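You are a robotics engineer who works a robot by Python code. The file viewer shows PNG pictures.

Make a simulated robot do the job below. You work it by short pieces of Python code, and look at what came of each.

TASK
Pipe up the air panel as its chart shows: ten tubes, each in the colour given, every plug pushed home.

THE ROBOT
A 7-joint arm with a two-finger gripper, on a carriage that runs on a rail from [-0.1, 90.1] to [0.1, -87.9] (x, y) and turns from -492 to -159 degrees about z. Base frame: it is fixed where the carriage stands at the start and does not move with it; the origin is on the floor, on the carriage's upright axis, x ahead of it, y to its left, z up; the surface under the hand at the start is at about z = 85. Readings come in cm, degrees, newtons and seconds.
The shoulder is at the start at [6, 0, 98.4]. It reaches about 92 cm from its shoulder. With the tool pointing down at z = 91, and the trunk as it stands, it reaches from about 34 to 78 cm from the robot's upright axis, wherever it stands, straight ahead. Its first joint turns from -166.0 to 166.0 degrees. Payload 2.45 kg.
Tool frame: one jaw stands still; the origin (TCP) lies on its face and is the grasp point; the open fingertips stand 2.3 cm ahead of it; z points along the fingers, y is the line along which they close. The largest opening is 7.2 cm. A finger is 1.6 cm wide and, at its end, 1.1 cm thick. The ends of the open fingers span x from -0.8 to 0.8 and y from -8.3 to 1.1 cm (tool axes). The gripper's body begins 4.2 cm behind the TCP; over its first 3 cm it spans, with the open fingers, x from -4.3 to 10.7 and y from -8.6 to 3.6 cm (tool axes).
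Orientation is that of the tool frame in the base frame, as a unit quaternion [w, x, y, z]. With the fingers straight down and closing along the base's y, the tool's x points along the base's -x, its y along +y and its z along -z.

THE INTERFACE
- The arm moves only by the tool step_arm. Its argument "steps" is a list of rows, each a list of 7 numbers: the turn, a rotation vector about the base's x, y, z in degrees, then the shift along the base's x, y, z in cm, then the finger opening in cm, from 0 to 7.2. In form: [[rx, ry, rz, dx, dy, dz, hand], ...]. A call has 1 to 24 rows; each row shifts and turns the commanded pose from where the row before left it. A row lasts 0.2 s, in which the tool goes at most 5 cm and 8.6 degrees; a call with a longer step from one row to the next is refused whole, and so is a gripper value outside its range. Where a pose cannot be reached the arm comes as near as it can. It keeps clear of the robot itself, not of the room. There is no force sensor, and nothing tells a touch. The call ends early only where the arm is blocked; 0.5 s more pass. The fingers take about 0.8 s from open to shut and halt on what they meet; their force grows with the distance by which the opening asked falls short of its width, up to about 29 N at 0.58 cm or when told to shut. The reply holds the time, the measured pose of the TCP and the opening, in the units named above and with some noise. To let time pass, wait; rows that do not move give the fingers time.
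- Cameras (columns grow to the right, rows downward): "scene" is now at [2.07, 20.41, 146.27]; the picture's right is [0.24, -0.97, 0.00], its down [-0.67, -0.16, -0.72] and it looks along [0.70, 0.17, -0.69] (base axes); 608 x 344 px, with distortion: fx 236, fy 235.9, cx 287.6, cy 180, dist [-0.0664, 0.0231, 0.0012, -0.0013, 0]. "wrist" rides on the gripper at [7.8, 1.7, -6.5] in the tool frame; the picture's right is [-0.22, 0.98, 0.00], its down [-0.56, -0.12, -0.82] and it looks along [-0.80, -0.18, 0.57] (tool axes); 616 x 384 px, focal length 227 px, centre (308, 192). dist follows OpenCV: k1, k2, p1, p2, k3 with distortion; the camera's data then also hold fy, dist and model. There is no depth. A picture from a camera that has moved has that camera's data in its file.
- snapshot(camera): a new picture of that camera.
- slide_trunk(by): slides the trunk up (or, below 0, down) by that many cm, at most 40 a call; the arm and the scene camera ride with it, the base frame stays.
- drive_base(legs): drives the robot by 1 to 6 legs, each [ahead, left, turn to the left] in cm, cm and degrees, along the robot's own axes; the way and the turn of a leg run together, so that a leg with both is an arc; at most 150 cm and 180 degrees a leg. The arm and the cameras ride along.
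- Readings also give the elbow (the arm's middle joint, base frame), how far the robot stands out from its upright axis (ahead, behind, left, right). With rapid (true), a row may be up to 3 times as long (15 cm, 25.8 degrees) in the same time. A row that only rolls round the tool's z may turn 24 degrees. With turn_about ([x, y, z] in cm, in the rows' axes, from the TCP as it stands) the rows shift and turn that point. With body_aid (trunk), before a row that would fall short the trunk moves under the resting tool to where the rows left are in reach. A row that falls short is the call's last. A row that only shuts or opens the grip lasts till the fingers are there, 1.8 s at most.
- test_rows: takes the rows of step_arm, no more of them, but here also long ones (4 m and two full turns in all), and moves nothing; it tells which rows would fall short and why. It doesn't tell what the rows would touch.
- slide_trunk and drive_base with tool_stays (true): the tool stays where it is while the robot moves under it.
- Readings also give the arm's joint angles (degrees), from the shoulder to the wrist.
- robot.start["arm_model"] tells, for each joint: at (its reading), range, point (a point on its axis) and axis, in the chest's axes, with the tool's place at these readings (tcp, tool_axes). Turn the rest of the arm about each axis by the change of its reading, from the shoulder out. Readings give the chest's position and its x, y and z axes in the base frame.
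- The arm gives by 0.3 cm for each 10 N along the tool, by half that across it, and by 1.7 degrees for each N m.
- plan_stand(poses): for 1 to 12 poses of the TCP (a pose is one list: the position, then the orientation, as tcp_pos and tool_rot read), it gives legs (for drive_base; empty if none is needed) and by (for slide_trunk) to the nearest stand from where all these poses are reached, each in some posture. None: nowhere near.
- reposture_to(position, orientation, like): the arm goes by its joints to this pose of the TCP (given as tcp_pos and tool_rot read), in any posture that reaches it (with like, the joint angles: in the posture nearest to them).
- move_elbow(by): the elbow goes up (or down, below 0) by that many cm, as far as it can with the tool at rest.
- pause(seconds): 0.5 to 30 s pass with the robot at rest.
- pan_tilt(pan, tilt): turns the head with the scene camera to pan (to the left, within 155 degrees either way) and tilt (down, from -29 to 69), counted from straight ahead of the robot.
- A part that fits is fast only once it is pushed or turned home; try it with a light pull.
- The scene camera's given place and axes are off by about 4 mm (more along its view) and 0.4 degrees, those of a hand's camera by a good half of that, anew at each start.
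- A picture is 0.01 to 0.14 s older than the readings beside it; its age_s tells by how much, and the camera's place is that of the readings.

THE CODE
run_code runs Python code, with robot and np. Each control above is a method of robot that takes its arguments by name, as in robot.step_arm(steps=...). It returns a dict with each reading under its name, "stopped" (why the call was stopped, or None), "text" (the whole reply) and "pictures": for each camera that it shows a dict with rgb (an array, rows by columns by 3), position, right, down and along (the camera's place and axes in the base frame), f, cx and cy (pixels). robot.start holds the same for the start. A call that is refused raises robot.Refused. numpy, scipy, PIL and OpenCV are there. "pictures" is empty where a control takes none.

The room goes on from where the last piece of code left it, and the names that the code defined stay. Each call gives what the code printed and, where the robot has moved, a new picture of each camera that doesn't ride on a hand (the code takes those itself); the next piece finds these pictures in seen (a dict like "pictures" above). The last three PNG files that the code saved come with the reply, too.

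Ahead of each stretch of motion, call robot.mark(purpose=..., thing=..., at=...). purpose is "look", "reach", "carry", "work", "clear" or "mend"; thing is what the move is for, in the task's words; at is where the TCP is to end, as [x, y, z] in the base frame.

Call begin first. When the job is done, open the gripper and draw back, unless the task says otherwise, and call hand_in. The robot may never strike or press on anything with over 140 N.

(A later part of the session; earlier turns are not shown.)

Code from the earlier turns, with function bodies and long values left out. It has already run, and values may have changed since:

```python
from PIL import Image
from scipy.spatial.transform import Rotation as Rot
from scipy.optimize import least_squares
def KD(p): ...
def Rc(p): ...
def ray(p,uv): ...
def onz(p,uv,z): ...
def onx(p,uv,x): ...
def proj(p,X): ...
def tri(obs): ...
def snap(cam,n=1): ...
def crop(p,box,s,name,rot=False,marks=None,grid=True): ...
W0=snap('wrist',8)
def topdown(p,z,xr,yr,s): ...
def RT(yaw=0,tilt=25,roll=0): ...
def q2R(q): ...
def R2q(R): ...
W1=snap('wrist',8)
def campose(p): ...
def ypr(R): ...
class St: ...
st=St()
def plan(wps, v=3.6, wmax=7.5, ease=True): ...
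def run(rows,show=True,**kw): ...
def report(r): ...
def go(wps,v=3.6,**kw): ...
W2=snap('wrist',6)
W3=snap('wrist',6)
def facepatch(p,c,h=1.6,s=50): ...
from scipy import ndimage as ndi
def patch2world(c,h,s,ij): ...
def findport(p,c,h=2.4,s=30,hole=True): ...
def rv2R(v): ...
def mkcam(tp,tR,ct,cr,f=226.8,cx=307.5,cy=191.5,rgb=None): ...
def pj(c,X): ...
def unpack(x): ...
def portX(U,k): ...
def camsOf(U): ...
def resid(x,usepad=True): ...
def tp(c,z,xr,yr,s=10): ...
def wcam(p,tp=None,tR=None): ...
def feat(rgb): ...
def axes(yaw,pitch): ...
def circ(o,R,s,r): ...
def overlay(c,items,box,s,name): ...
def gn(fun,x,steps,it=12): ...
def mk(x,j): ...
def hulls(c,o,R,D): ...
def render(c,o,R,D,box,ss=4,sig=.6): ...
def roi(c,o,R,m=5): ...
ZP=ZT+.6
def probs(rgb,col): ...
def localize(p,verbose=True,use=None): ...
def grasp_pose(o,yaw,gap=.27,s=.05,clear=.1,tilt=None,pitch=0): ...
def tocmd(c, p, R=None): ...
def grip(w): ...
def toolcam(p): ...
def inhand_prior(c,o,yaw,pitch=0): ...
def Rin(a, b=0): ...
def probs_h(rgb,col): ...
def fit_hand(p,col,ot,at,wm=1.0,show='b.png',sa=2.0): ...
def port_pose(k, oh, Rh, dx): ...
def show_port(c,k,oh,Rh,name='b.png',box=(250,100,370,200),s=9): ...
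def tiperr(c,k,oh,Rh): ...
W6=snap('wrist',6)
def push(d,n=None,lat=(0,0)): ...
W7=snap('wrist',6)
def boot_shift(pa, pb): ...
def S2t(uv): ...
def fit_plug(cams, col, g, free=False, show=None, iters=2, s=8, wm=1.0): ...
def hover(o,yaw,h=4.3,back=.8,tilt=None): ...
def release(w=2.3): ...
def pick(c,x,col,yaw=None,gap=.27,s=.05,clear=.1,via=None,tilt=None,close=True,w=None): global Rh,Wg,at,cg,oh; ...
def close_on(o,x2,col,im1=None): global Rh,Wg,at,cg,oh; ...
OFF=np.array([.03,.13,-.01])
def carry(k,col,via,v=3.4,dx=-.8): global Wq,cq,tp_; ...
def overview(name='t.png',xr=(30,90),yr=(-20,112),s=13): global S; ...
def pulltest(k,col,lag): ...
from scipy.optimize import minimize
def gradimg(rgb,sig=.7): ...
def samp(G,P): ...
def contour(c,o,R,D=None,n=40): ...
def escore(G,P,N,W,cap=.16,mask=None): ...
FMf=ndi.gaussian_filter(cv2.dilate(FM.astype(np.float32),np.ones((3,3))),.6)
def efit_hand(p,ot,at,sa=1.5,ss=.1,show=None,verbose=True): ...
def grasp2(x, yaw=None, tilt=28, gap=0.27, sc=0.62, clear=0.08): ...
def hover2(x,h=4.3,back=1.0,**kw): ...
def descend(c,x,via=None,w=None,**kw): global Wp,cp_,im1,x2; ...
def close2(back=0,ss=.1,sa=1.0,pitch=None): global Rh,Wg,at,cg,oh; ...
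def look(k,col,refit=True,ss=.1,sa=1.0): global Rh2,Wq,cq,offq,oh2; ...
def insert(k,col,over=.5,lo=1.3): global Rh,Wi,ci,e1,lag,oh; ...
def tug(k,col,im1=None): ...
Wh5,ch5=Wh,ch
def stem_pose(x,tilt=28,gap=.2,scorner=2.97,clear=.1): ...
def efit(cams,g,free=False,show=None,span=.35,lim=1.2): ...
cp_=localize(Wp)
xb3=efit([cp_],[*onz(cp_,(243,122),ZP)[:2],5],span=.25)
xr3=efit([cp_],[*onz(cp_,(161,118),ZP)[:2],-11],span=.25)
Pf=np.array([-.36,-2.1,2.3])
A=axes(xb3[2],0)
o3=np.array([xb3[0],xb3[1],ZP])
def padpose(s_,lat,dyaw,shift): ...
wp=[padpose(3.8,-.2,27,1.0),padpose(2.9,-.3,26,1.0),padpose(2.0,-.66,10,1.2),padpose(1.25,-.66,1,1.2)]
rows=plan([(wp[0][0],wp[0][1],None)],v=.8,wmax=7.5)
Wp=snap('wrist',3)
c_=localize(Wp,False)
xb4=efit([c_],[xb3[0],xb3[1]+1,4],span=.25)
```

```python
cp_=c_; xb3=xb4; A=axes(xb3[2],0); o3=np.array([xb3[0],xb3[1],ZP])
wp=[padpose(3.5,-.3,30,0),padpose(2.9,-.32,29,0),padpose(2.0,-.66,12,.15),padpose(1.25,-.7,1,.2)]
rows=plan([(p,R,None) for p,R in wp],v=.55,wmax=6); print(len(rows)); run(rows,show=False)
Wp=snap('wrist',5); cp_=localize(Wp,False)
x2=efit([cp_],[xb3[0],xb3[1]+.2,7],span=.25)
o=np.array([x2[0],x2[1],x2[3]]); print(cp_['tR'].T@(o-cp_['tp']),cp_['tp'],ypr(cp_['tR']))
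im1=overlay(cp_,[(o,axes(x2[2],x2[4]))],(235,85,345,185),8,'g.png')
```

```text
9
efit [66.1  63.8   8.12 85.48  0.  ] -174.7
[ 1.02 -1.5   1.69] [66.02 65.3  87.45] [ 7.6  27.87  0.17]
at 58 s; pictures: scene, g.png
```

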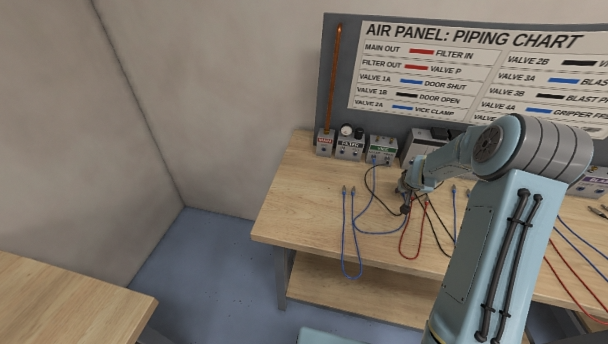

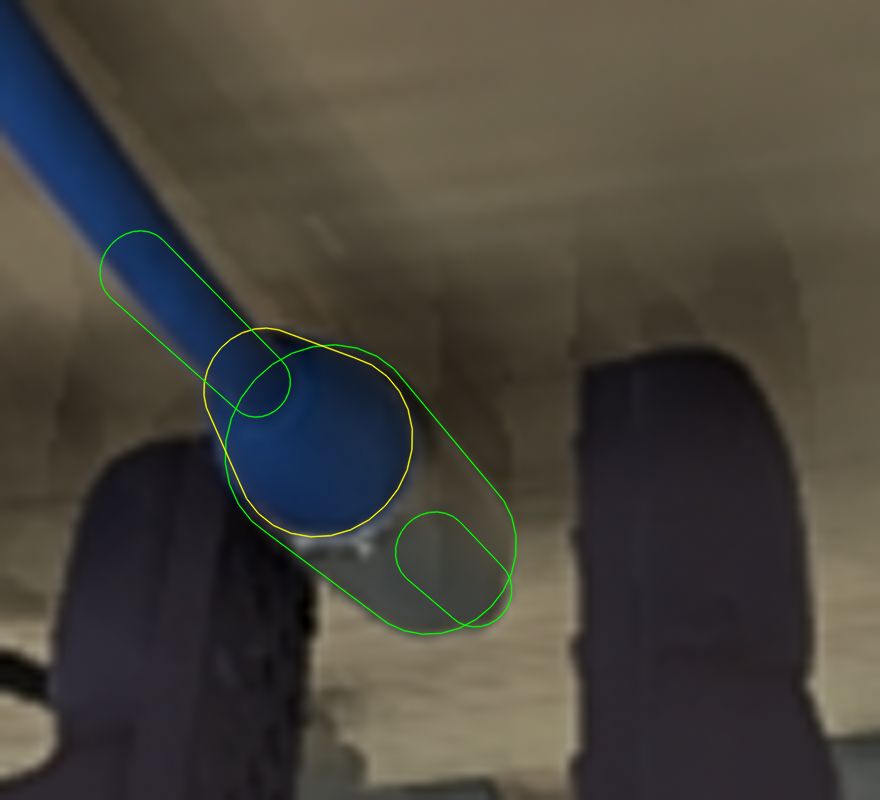

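```python
x2[0]=66.22; x2[1]=63.82
if close2(ss=.05):
    carry('2A','blue',[(st.p+[.3,0,2.5],None),([65,62,94],RT(3,28)),([61,53,98],RT(-3,28)),([61,46.5,98],RT(-3,28)),([69,48.5,96.5],RT(0,28))],v=3.0)
    overview(xr=(35,88),yr=(30,100),s=20)
```

```text
t 58.9 cmd [65.98 65.23 87.4 ] [ 7.59 27.92  0.17] | read-cmd [-0.05  0.04  0.07] cam-cmd [0.01 0.01 0.27] [ 0.05 -0.03  0.04] w 1.13
ehand [ 0.02  0.01 -0.01 -0.5  -0.19] -148.0 o [ 0.96 -0.69  1.72] tip [-2.17 -0.7   3.34]
t 62.7 cmd [76.57 48.93 95.83] [ 0.19 27.36 -0.  ] | read-cmd [-0.09 -0.12 -0.  ] cam-cmd [-0.   -0.08  0.1 ] [-0.18 -0.08 -0.2 ] w 1.13
loc ['P', '1B', '1A', '3B', '3A', '4B', '4A'] d [ 0.02  0.01 -0.1  -0.03  0.01  0.03] res [ 0.1  0.1  0.  -0.1 -0.1 -0.1 -0.1  0.2  0.1 -0.  -0.1  0.   0.  -0.1] | act-cmd [ 0.02 -0.07 -0.  ] [-0.15 -0.09 -0.23]
ehand [ 0.06 -0.01 -0.01 -1.08 -0.37] -145.4 o [ 0.92 -0.7   1.76] tip [-2.24 -0.72  3.31]
tip-port [-0.76 -0.24  0.06] yaw,pitch [-0.33  0.99]
at 63 s; pictures: scene, g.png, b.png, t.png
```

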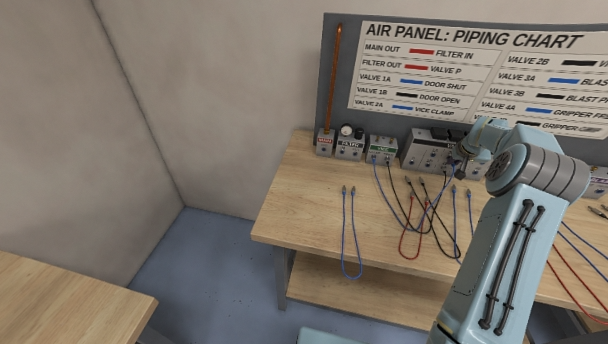

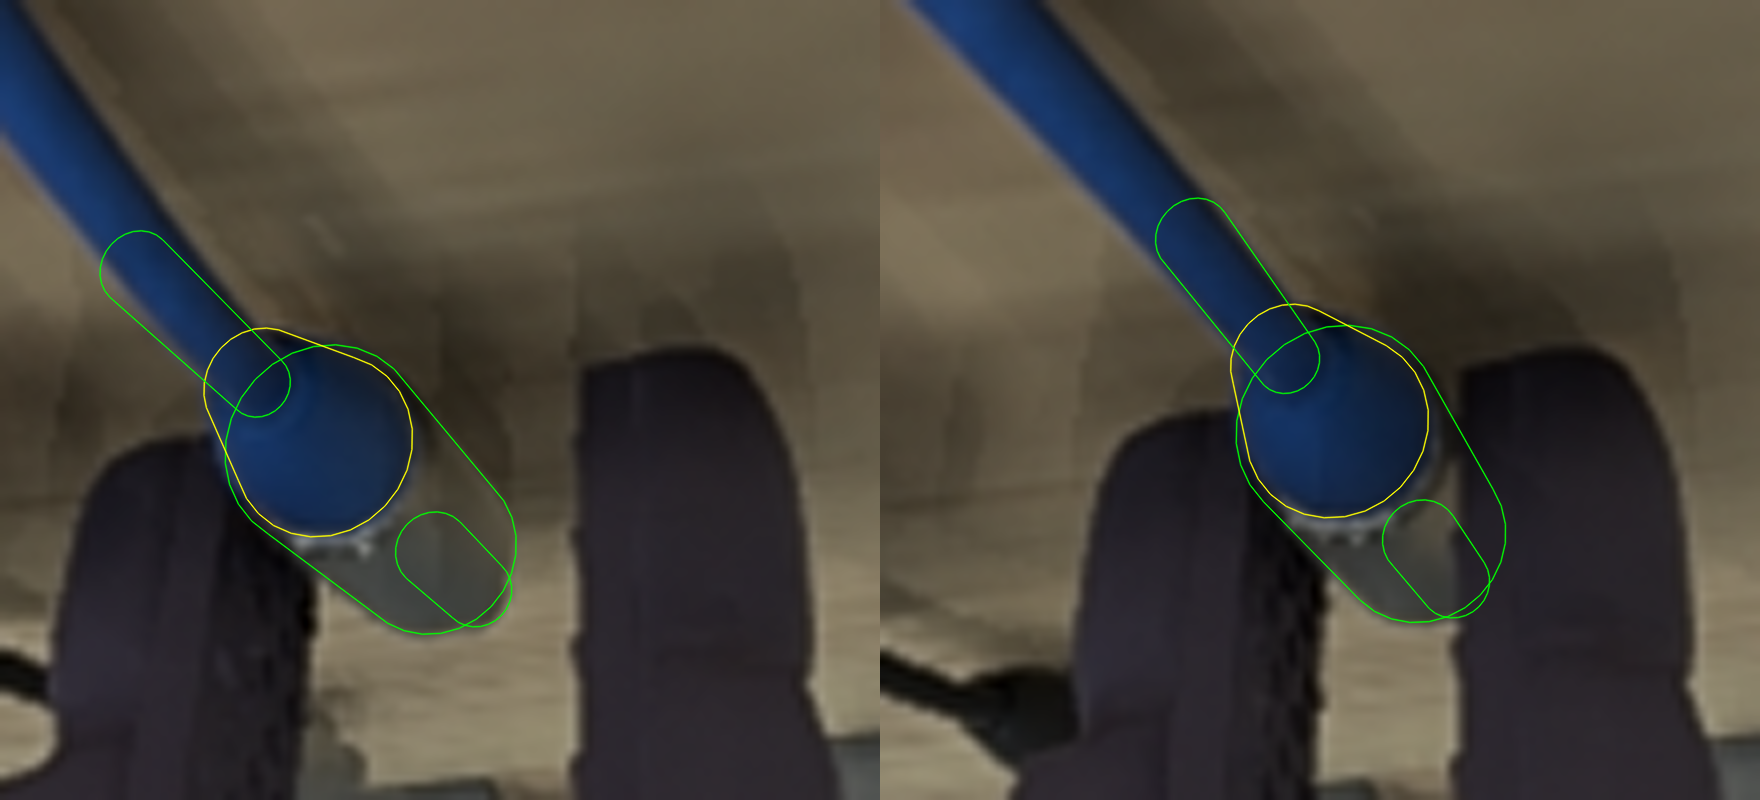

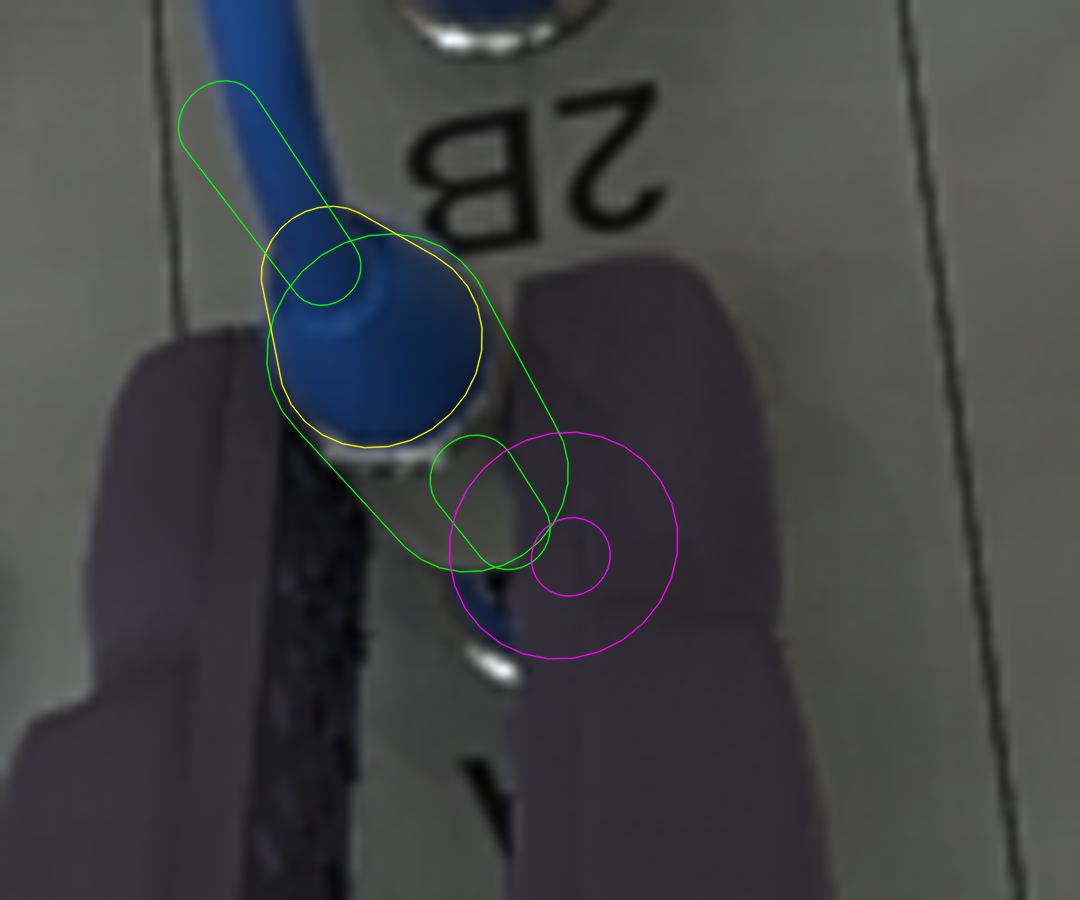

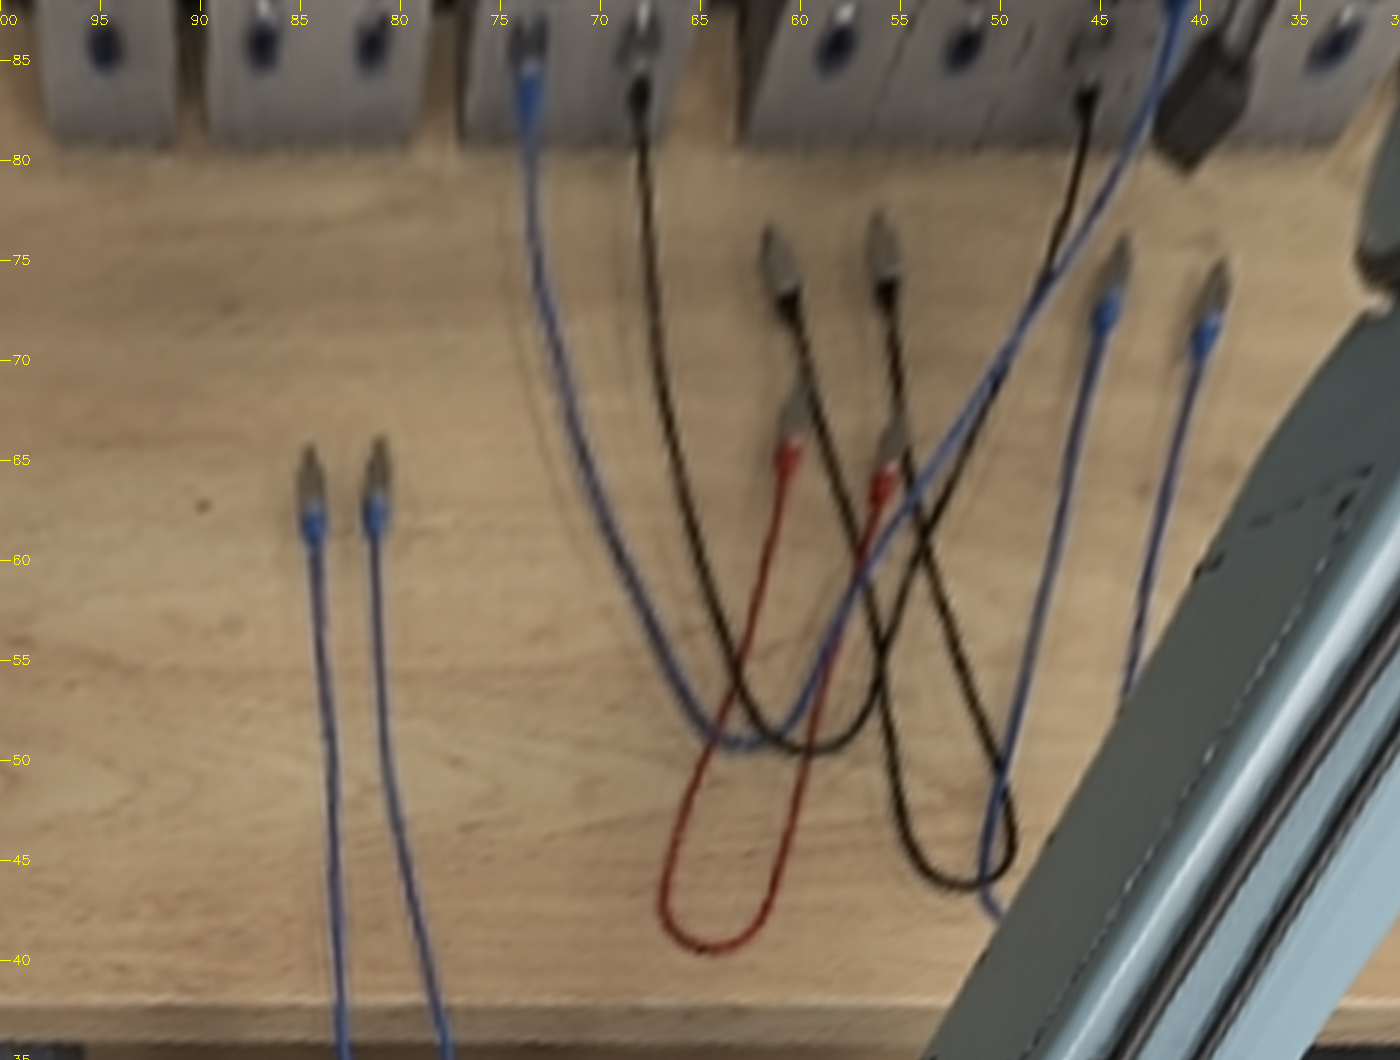

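```python
insert('2A','blue')
```

```text
tip-port [-0.82 -0.22  0.01] yaw,pitch [-0.15 -0.09]
tip-port [1.36 0.   0.02] yaw,pitch [-0.48 -0.9 ]
ehand [-0.04  0.01  0.02 -0.82 -0.26] -156.8 o [ 0.99 -0.68  1.68] tip [-2.16 -0.7   3.26]
lag 0.61 tilt change -0.81 n ports 7
tip-port [1.35 0.01 0.02] yaw,pitch [-0.35 -0.02]
HOME
at 65 s; pictures: scene, i.png
```

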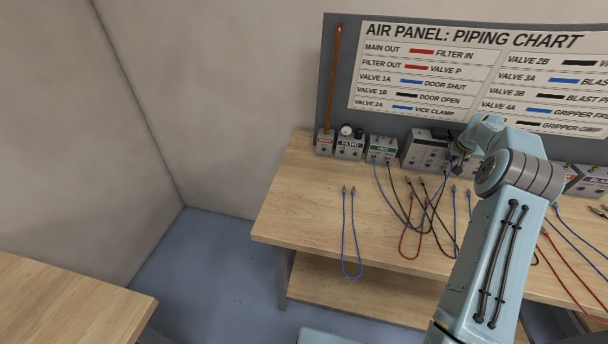

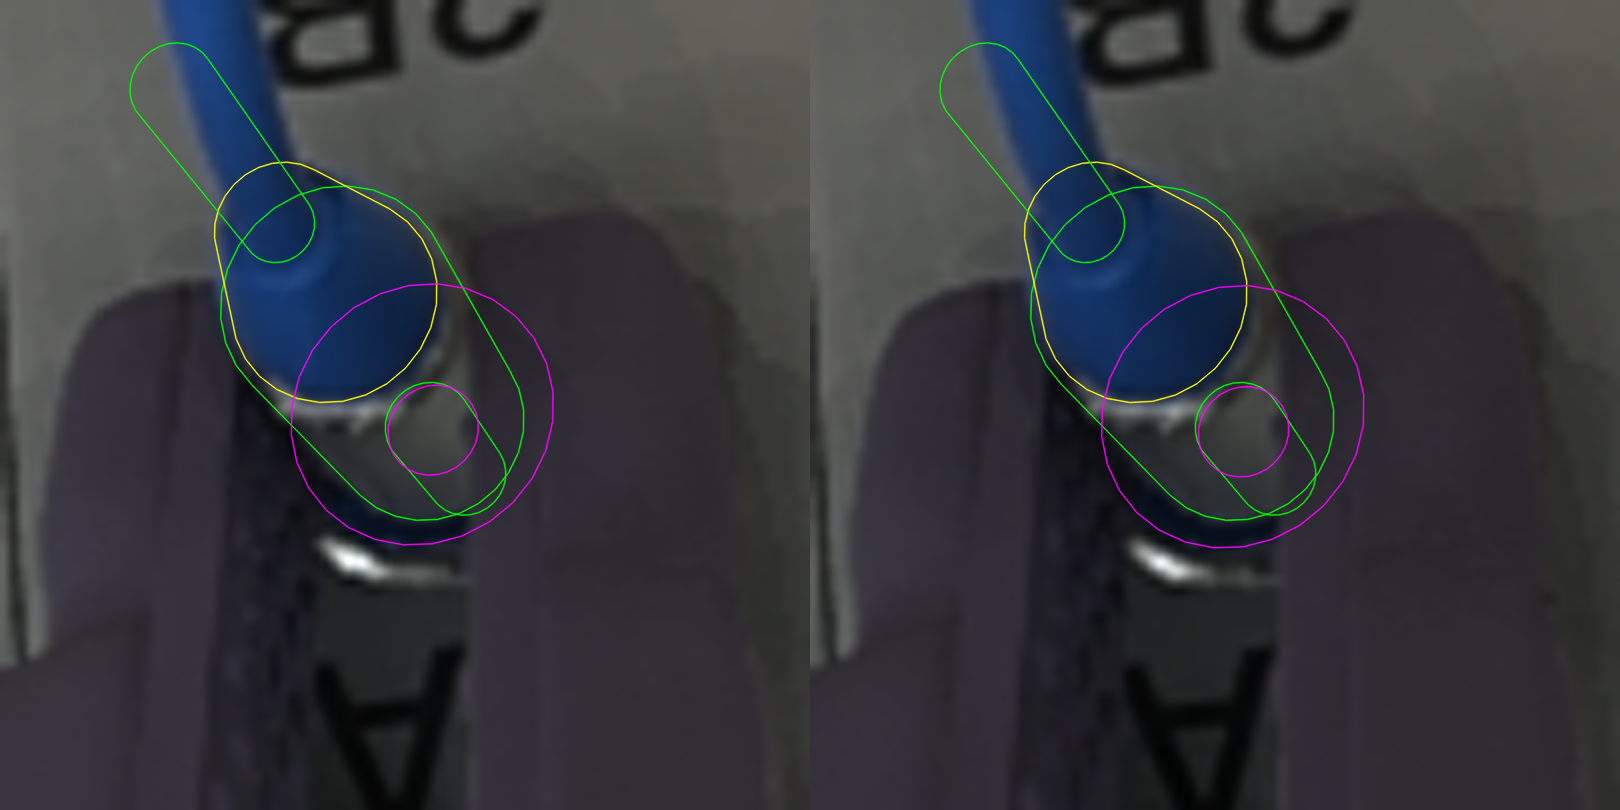

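```python
cW0=localize(W0,False); cW1=localize(W1,False)
def guess(cams,g): return efit(cams,g,span=.4)
PL={}
for n,g in dict(R2b=[59.4,21.2,3],R2a=[59.4,26.2,3],K3a=[77,29.9,10],K3b=[77.6,25,10],B4a=[75.2,16,-20],B4b=[73.8,11,-20],K4a=[73.4,-.9,22],K4b=[75.3,-5.6,22],B3a=[72.8,45,-12],B3b=[71.8,40,-12]).items():
    print(n,end=' '); PL[n]=guess([cW0] if n[:2]!='B3' else [cW0,cW1],g)
overlay(cW0,[(np.array([x[0],x[1],x[3]]),axes(x[2],0)) for x in PL.values()],(330,0,616,140),6,'c.png')
hp,hR=hover2(PL['R2b'],h=4.5,back=1.2)
w=release()
robot.mark(purpose='reach',thing='red tube plug (for FILTER IN)',at=(hp+[1.2,0,-4.5]).round(1).tolist())
go(w+[([70,44,101],None,None),([60,26,97],None,None),(hp-OFF,hR,None)])
print(st.last['joint angles'])
Wh=snap('wrist',6); ch=localize(Wh)
crop(Wh,(0,0,616,260),3,'a.png')
xk=efit([ch],PL['R2b'],show='b.png')
```

```text
R2b efit [59.45 21.04  5.97 85.48  0.  ] -82.3
R2a efit [59.03 26.07  4.74 85.48  0.  ] -86.5
K3a efit [76.34 29.59 11.24 85.48  0.  ] -42.1
K3b efit [77.4  24.72 10.84 85.48  0.  ] -37.8
B4a efit [ 74.53  16.39 -20.04  85.48   0.  ] -50.3
B4b efit [ 72.95  11.62 -20.21  85.48   0.  ] -45.3
K4a efit [72.66 -1.03 23.56 85.48  0.  ] -35.1
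K4b efit [74.64 -5.64 23.23 85.48  0.  ] -30.2
B3a efit [ 72.39  45.05 -12.64  85.48   0.  ] -117.2
B3b efit [ 71.3   40.09 -11.67  85.48   0.  ] -110.7
t 69.0 cmd [57.98 21.68 91.85] [ 5.97 28.   -0.  ] | read-cmd [-0.02  0.02 -0.08] cam-cmd [ 0.14 -0.02  0.01] [-0.15 -0.12  0.28] w 2.3
[57.9, 54.8, 20.0, 64.0, -5.9, 54.0, -73.2]
loc ['1B', '3B', '4B', 'DOPEN', 'GRIP', 'CHIPS', 'PROBE'] d [-0.09 -0.08 -0.09 -0.1   0.03 -0.03] res [ 0.  -0.2 -0.   0.1 -0.   0.  -0.2  0.   0.4 -0.2  0.1  0.1 -0.6  0. ] | act-cmd [ 0.05 -0.09 -0.08] [-0.19 -0.16  0.18]
efit [59.44 21.05  4.85 85.48  0.  ] -191.5
at 69 s; pictures: scene, c.png, a.png, b.png
```

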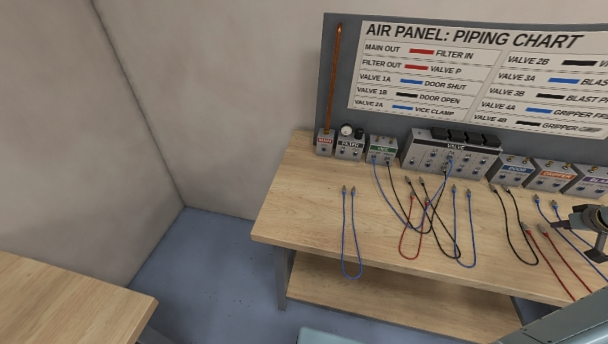

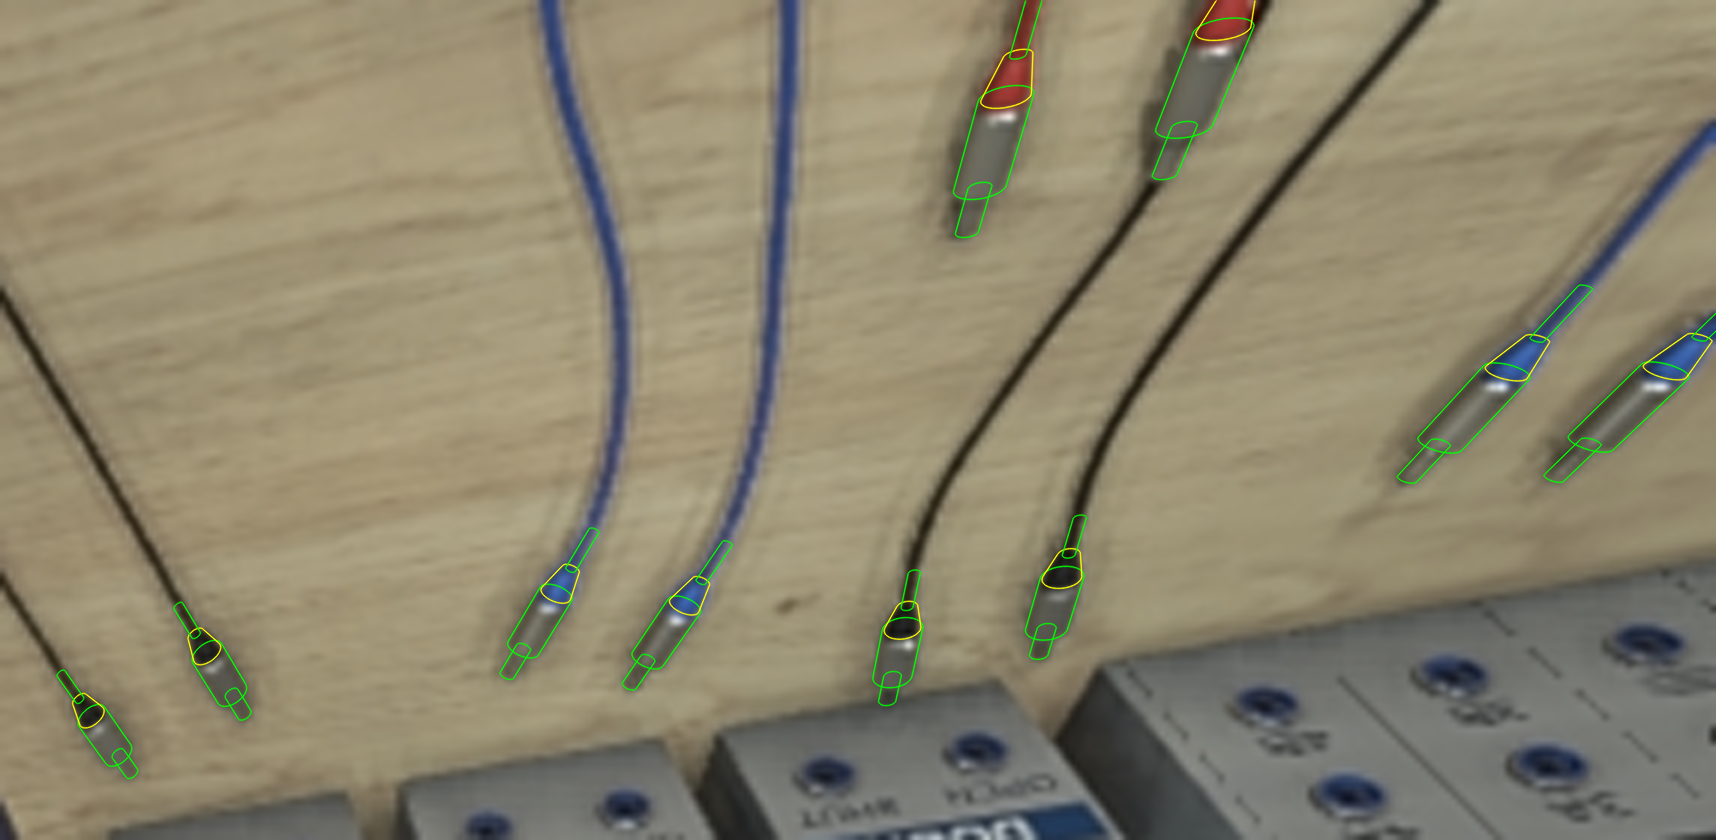

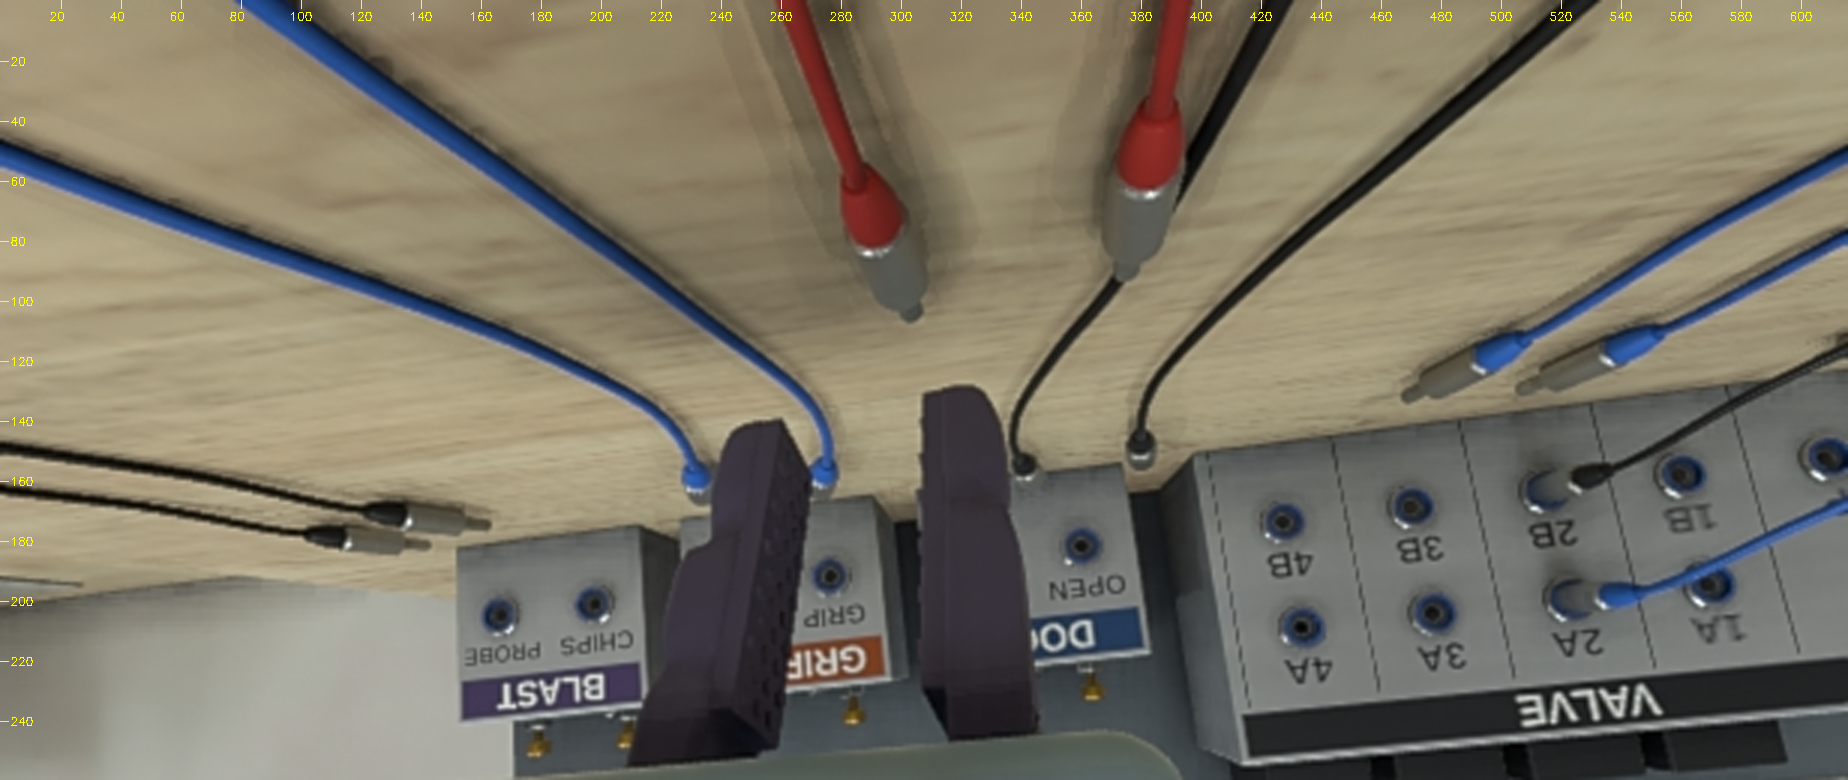

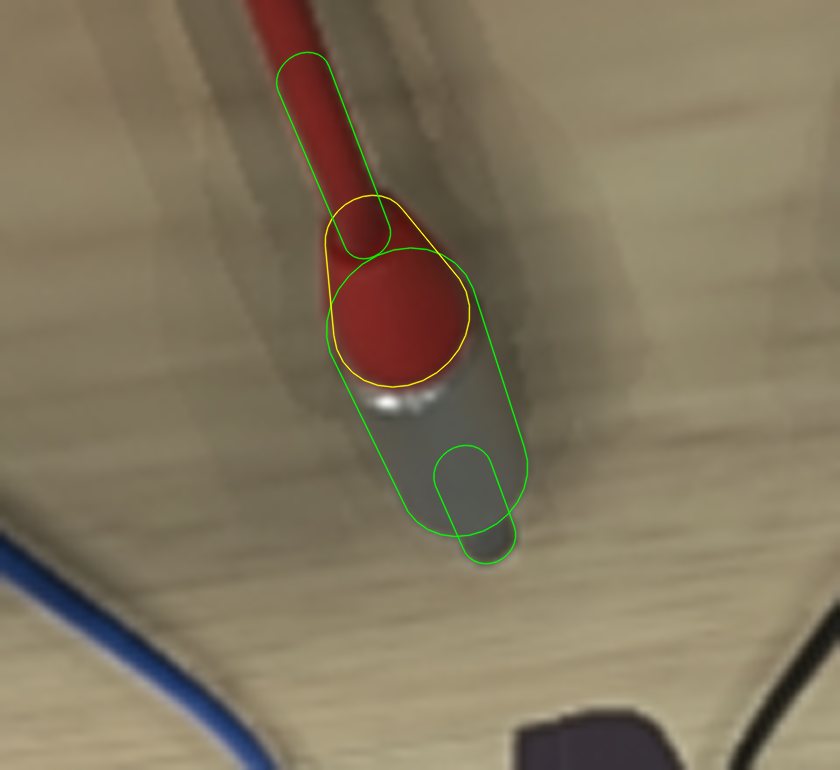

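```python
VIEWS=[W0,W1,W2,W3,W6,W7,Wh5,Wh]
if descend(ch,xk):
    x2[:2]=(x2[:2]+xk[:2])/2; x2[3]=(x2[3]+ZP)/2
    print(close2(ss=.04))
for wps in ([([57,23,125],RT(0,55),None),([56,25,147],RT(0,75),None)],):
    print(robot.plan_stand(poses=[[56,25,148,*R2q(RT(0,75))],[54,60,149,*R2q(RT(0,75))],[66,99,148,*R2q(RT(0,75))],[76.6,88,90.8,*R2q(RT(0,28))]])['text'])
```

```text
grasp [59.21 21.95 87.34] body corner x 61.67
efit [59.61 21.01  5.22 85.33  1.09] -352.2
before closing: plug in tool [ 0.7  -1.11  1.91] finger corner over table 0.08
t 71.1 cmd [59.17 22.05 87.42] [ 5.03 28.17 -0.18] | read-cmd [-0.07  0.03  0.1 ] cam-cmd [0.09 0.14 0.15] [ 0.27 -0.26 -0.12] w 1.14
ehand [-0.02 -0.03 -0.03 -1.15 -0.18] -154.1 o [ 0.8  -0.73  1.87] tip [-2.34 -0.74  3.45]
True
legs: None
by: None
at 71 s; pictures: scene, g.png
```

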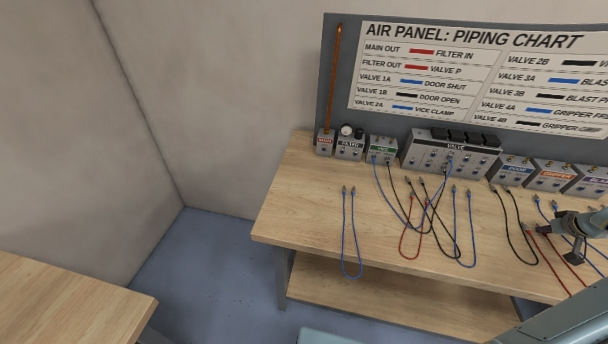

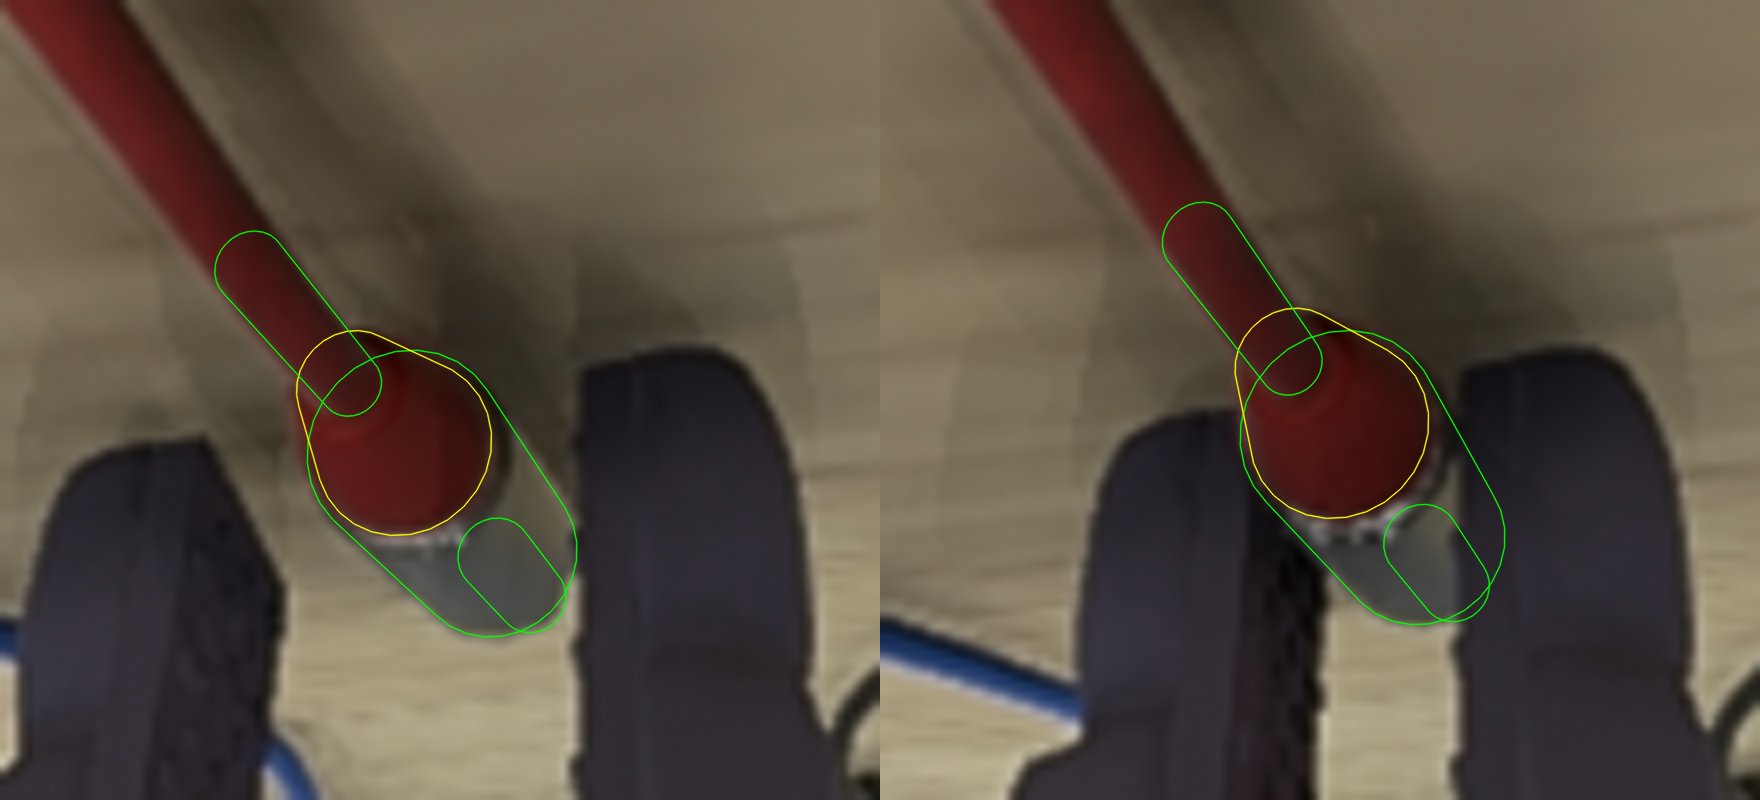

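```python
for P in [[56,25,148,0,75],[56,25,148,-30,75],[56,25,148,-40,90],[54,28,146,-35,85],[54,60,149,0,75],[66,99,148,0,75],[66,99,148,20,90],[62,97,147,15,90]]:
    print(P,robot.plan_stand(poses=[[*P[:3],*R2q(RT(P[3],P[4]))]])['text'].replace('\n',' '))
AM=robot.start['arm_model']
def fk(q):
    T=np.eye(4); pts=[]
    for a,p,d in zip(AM['axis'],AM['point'],np.array(q)-AM['at']):
        pts.append((T@np.r_[p,1])[:3])
        R=Rot.from_rotvec(np.array(a)/np.linalg.norm(a)*d,degrees=True).as_matrix(); M=np.eye(4); M[:3,:3]=R; M[:3,3]=np.array(p)-R@p; T=T@M
    return (T@np.r_[AM['tcp'],1])[:3],T[:3,:3]@np.array(AM['tool_axes']).T,pts
print(fk(st.last['joint angles'])[0]+st.last['chest position'],st.last['tcp_pos'],st.last['joint angles'])
def ik(p,R,q0,chest):
    lo,hi=np.array(AM['range']).T
    def f(q):
        a,B,_=fk(q); return np.r_[a+chest-p,Rot.from_matrix(B@R.T).as_rotvec(degrees=True)*.3,(q-q0)*.002]
    s=least_squares(f,np.clip(q0,lo+.1,hi-.1),bounds=(lo,hi)); return s.x,np.linalg.norm(s.fun[:6])
q=np.array(st.last['joint angles']); chest=np.array(st.last['chest position'])+[0,0,12]
for P in [[59,22,99,5,28],[58,23,115,-5,45],[57,24,132,-20,68],[56,26,147,-30,85],[54,45,149,-15,85],[55,70,149,0,85],[64,98,148,15,85],[64,99,140,15,80],[55,99,125,10,60],[62,92,102,0,35],[76,88,91,0,28]]:
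    q,e=ik(np.array(P[:3]),RT(P[3],P[4]),q,chest); print(P,q.round(0),round(e,2),fk(q)[2][3]+chest)
```

```text
[56, 25, 148, 0, 75] legs: [[-0.02, -22.78, 0.0]] by: 10.0
[56, 25, 148, -30, 75] legs: [[-0.02, -22.78, 0.0]] by: 10.0
[56, 25, 148, -40, 90] legs: [[0.02, -7.79, 0.0]] by: 10.0
[54, 28, 146, -35, 85] legs: [[0.02, -7.79, 0.0]] by: 10.0
[54, 60, 149, 0, 75] legs: [] by: 10.0
[66, 99, 148, 0, 75] legs: [[0.1, 20.38, 0.0]] by: 10.0
[66, 99, 148, 20, 90] legs: [[0.09, 15.11, 0.0]] by: 10.0
[62, 97, 147, 15, 90] legs: [] by: 10.0
[58.9  21.94 87.6 ] [59.1, 22.08, 87.52] [56.7, 58.3, 19.8, 64.8, -4.6, 47.9, -71.4]
[59, 22, 99, 5, 28] [ 57.  59.  20.  65.  -4.  48. -71.] 0.0 [ 27.11  39.74 128.32]
[58, 23, 115, -5, 45] [ 66.  44.  30.  76.   9.  37. -67.] 0.0 [ 20.22  42.73 137.56]
[57, 24, 132, -20, 68] [ 76.  32.  44.  82.  26.  14. -59.] 0.0 [ 14.12  47.36 143.62]
[56, 26, 147, -30, 85] [ 75.  22.  45.  78.  34.   2. -51.] 0.0 [ 13.12  52.99 146.99]
[54, 45, 149, -15, 85] [  76.    0.   44.   97.   92.   21. -104.] 0.01 [  9.14  67.42 151.06]
[55, 70, 149, 0, 85] [ 68. -15.  53. 105. 100.  19. -99.] 0.0 [  5.45  78.69 150.23]
[64, 98, 148, 15, 85] [  6.  21.  52.  80.  88. -35. -84.] 0.0 [ 22.82  70.97 147.54]
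[64, 99, 140, 15, 80] [  5.  23.  52.  89.  80. -38. -72.] 0.0 [ 24.3   70.95 146.83]
[55, 99, 125, 10, 60] [  2.  20.  51. 109.  95. -47. -64.] 0.0 [ 22.28  72.14 147.72]
[62, 92, 102, 0, 35] [  2.  45.  42. 104. 100. -47. -69.] 0.0 [ 36.86  70.91 136.97]
[76, 88, 91, 0, 28] [   5.   71.   47.   70.  112.  -51. -101.] 0.0 [ 45.21  68.79 121.21]
at 71 s; pictures: scene
```

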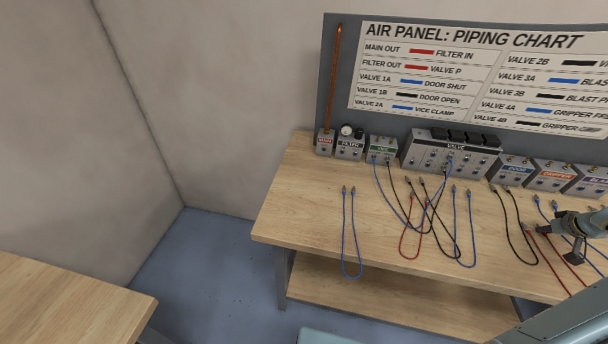

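```python
q=np.array(st.last['joint angles'])
for P in [[59,22,99,5,28],[57,23,115,0,36],[55,25,132,-8,45],[54,28,144,-15,50],[54,40,148,-12,50],[54,55,148,-5,50],[56,72,148,0,50],[60,88,147,8,52],[63,98,145,14,54],[62,99,138,14,52],[55,99,125,10,45],[62,92,102,0,32],[76,88,91,0,28]]:
    q,e=ik(np.array(P[:3]),RT(P[3],P[4]),q,chest); a=fk(q)[2]; print(P,q.round(0),round(e,2),a[3]+chest,round(np.linalg.norm(a[5]-a[1]),1))
```

```text
[59, 22, 99, 5, 28] [ 57.  59.  20.  65.  -4.  48. -71.] 0.0 [ 27.11  39.74 128.32] 66.0
[57, 23, 115, 0, 36] [ 61.  44.  23.  69.   0.  52. -69.] 0.0 [ 22.01  43.43 137.23] 64.6
[55, 25, 132, -8, 45] [ 62.  31.  23.  65.   3.  59. -61.] 0.0 [ 18.38  48.96 143.32] 65.9
[54, 28, 144, -15, 50] [ 58.  25.  20.  55.  -2.  67. -50.] 0.0 [ 17.86  52.79 145.63] 68.5
[54, 40, 148, -12, 50] [ 53.  13.  21.  65.  -3.  65. -43.] 0.0 [ 14.77  60.13 149.12] 65.8
[54, 55, 148, -5, 50] [ 47.   2.  27.  79.  -2.  59. -35.] 0.0 [ 10.65  67.09 150.89] 61.4
[56, 72, 148, 0, 50] [ 32.   2.  38.  80. -21.  57.  -9.] 0.0 [ 10.75  69.32 150.96] 61.1
[60, 88, 147, 8, 52] [  5.  13.  37.  70. -46.  60.  12.] 0.0 [ 18.34  70.83 149.28] 64.3
[63, 98, 145, 14, 54] [-10.  23.  35.  61. -56.  61.  17.] 0.0 [ 24.19  74.99 146.52] 67.0
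[62, 99, 138, 14, 52] [ -9.  22.  34.  75. -57.  50.  29.] 0.0 [ 23.2   74.56 147.06] 62.9
[55, 99, 125, 10, 45] [-14.  17.  29. 100. -66.  40.  57.] 0.0 [ 20.32  75.05 148.22] 53.1
[62, 92, 102, 0, 32] [-14.  39.  17. 103. -78.  28.  80.] 0.0 [ 33.29  77.57 139.6 ] 52.1
[76, 88, 91, 0, 28] [ -4.  65.  25.  70. -70.  37.  49.] 0.0 [ 43.88  73.91 124.65] 64.4
at 71 s; pictures: none, as the robot has not moved
```

```python
def resync(r,before):
    # after a trunk or base move: shift my copy of the commanded pose by what the robot moved
    w=robot.snapshot(camera='wrist')['pictures']['wrist']; cp,cR=campose(w)
    st.p=(cp+np.array(r['tcp_pos'])+[.12,.03,0])/2-OFF; st.R=cR; st.last=r
    print(r['time'],'base',r['robot x, y, heading'],'cmd',st.p,ypr(st.R),'stopped',r['stopped'])
OFF=np.array([.02,.05,-.02])
robot.mark(purpose='carry',thing='red tube to FILTER IN, lifted clear of the other tubes',at=[54,32,147])
r=robot.slide_trunk(by=12); resync(r,None)
go([([58,23,115],RT(0,36),None),([56.5,25,132],RT(-8,45),None),([55,28,143],RT(-15,50),None),([54,34,147],RT(-14,50),None)],v=3.6)
print(st.last['joint angles'])
S=snap('scene',4); crop(S,(300,60,608,344),4,'a.png')
```

```text
73.2 base [-0.17, 69.47, 0.4] cmd [59.18 22.17 99.4 ] [ 5.23 27.93 -0.31] stopped None
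t 77.0 cmd [ 54.  34. 147.] [-14.  50.  -0.] | read-cmd [-0.02  0.02 -0.04] cam-cmd [-0.02  0.08 -0.06] [-0.11  0.32  0.18] w 1.14
[55.0, 18.8, 18.9, 59.2, -2.6, 67.0, -46.4]
at 78 s; pictures: scene, a.png
```

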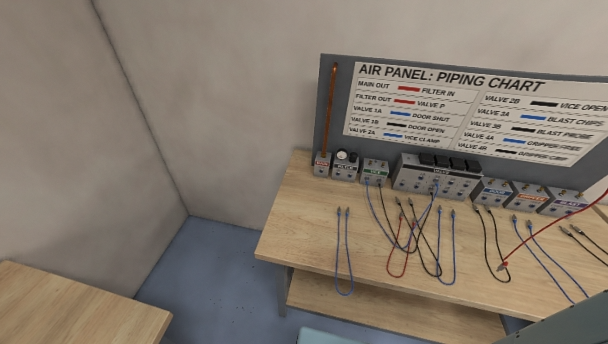

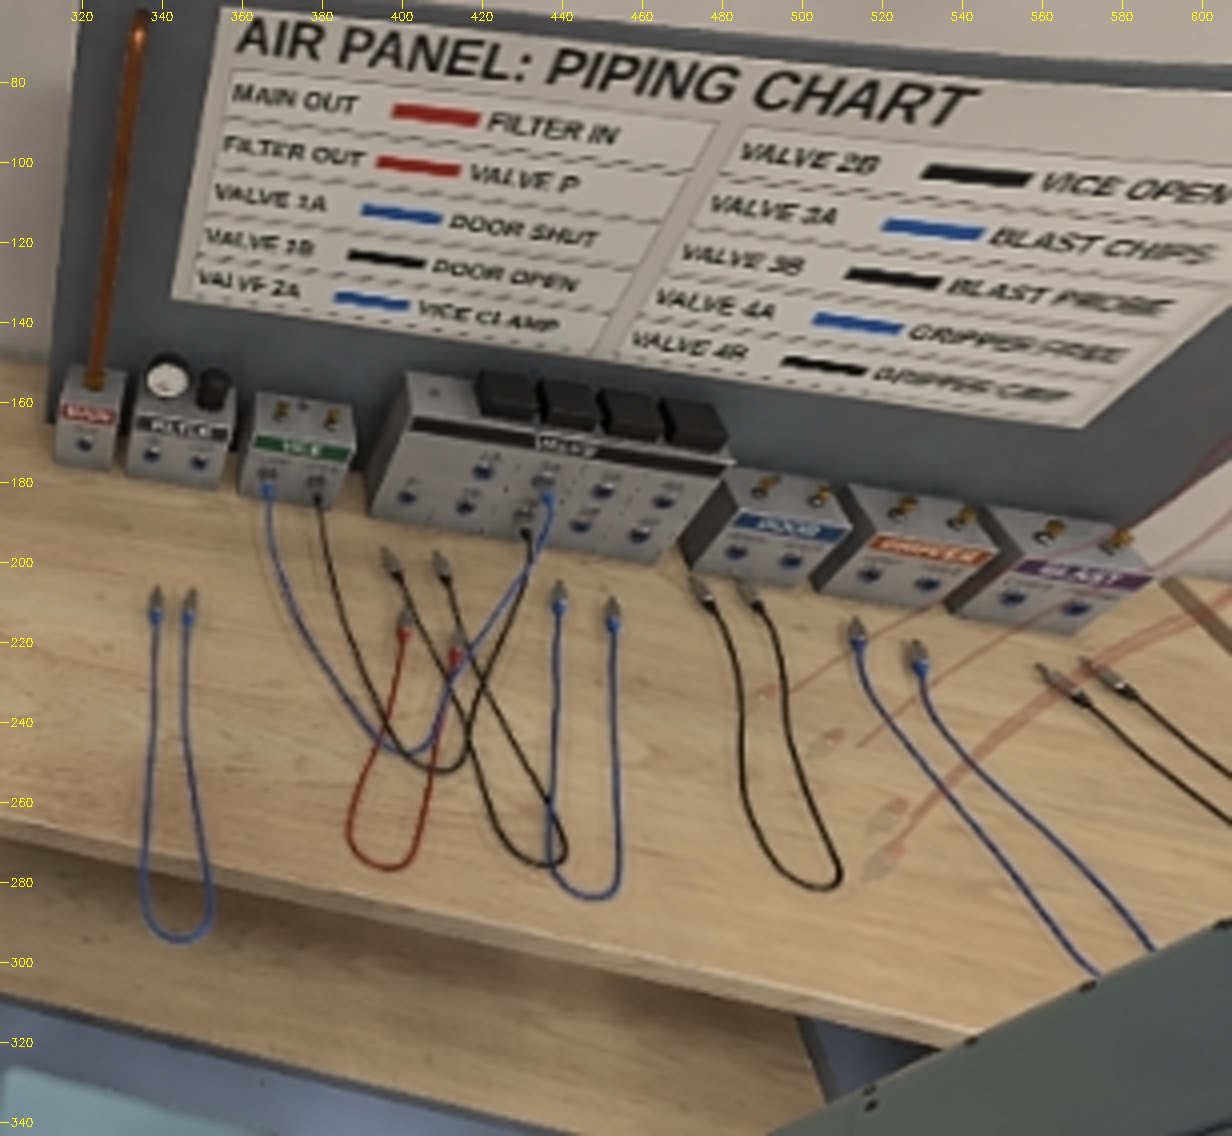

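```python
def redblob(p,box):
    a,b,l=feat(p['rgb']); m=(b>.16); x0,y0,x1,y1=box; mm=np.zeros_like(m); mm[y0:y1,x0:x1]=m[y0:y1,x0:x1]
    d=ndi.uniform_filter(np.clip(b-.06,0,1)*mm,3); i,j=np.unravel_index(d.argmax(),d.shape); return (j,i)
for i in range(8):
    p=robot.snapshot(camera='scene')['pictures']['scene']; uv=redblob(p,(460,215,540,300)); o,d=ray(p,uv)
    print(uv,o+d*(34-o[1])/d[1])
crop(p,(400,150,608,330),5,'a.png')
```

```text
(np.int64(521), np.int64(267)) [44.5  34.   97.91]
(np.int64(509), np.int64(264)) [47.07 34.   94.58]
(np.int64(496), np.int64(251)) [52.86 34.   91.98]
(np.int64(491), np.int64(239)) [57.34 34.   92.02]
(np.int64(496), np.int64(237)) [56.65 34.   94.29]
(np.int64(510), np.int64(249)) [50.52 34.   97.23]
(np.int64(518), np.int64(262)) [46.07 34.   97.76]
(np.int64(516), np.int64(267)) [45.24 34.   96.39]
at 83 s; pictures: a.png
```

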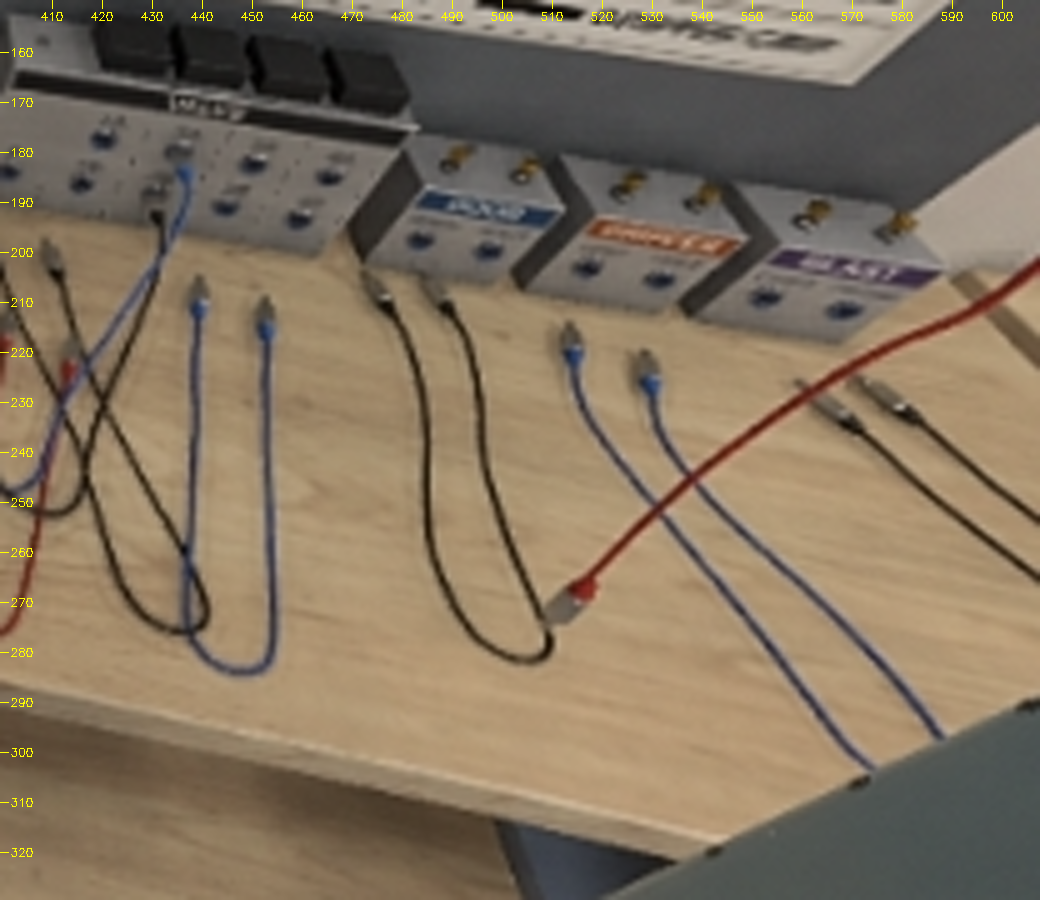

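```python
robot.mark(purpose='carry',thing='red tube to the free left end of the bench',at=[66,99,145])
go([([54,55,147],RT(-5,50),None),([56,74,147],RT(0,50),None),([61,90,146.5],RT(8,52),None),([66,99,145],RT(10,54),None)],v=3.15)
print(st.last['joint angles'])
p=robot.snapshot(camera='scene')['pictures']['scene']; crop(p,(220,60,480,320),4,'a.png')
```

```text
t 89.1 cmd [ 66.  99. 145.] [10. 54. -0.] | read-cmd [-0.11 -0.03  0.17] cam-cmd [-0.01 -0.01  0.12] [-0.31  0.11  0.17] w 1.14
[-12.8, 30.6, 38.1, 49.0, -68.3, 70.0, 17.5]
at 90 s; pictures: scene, a.png
```

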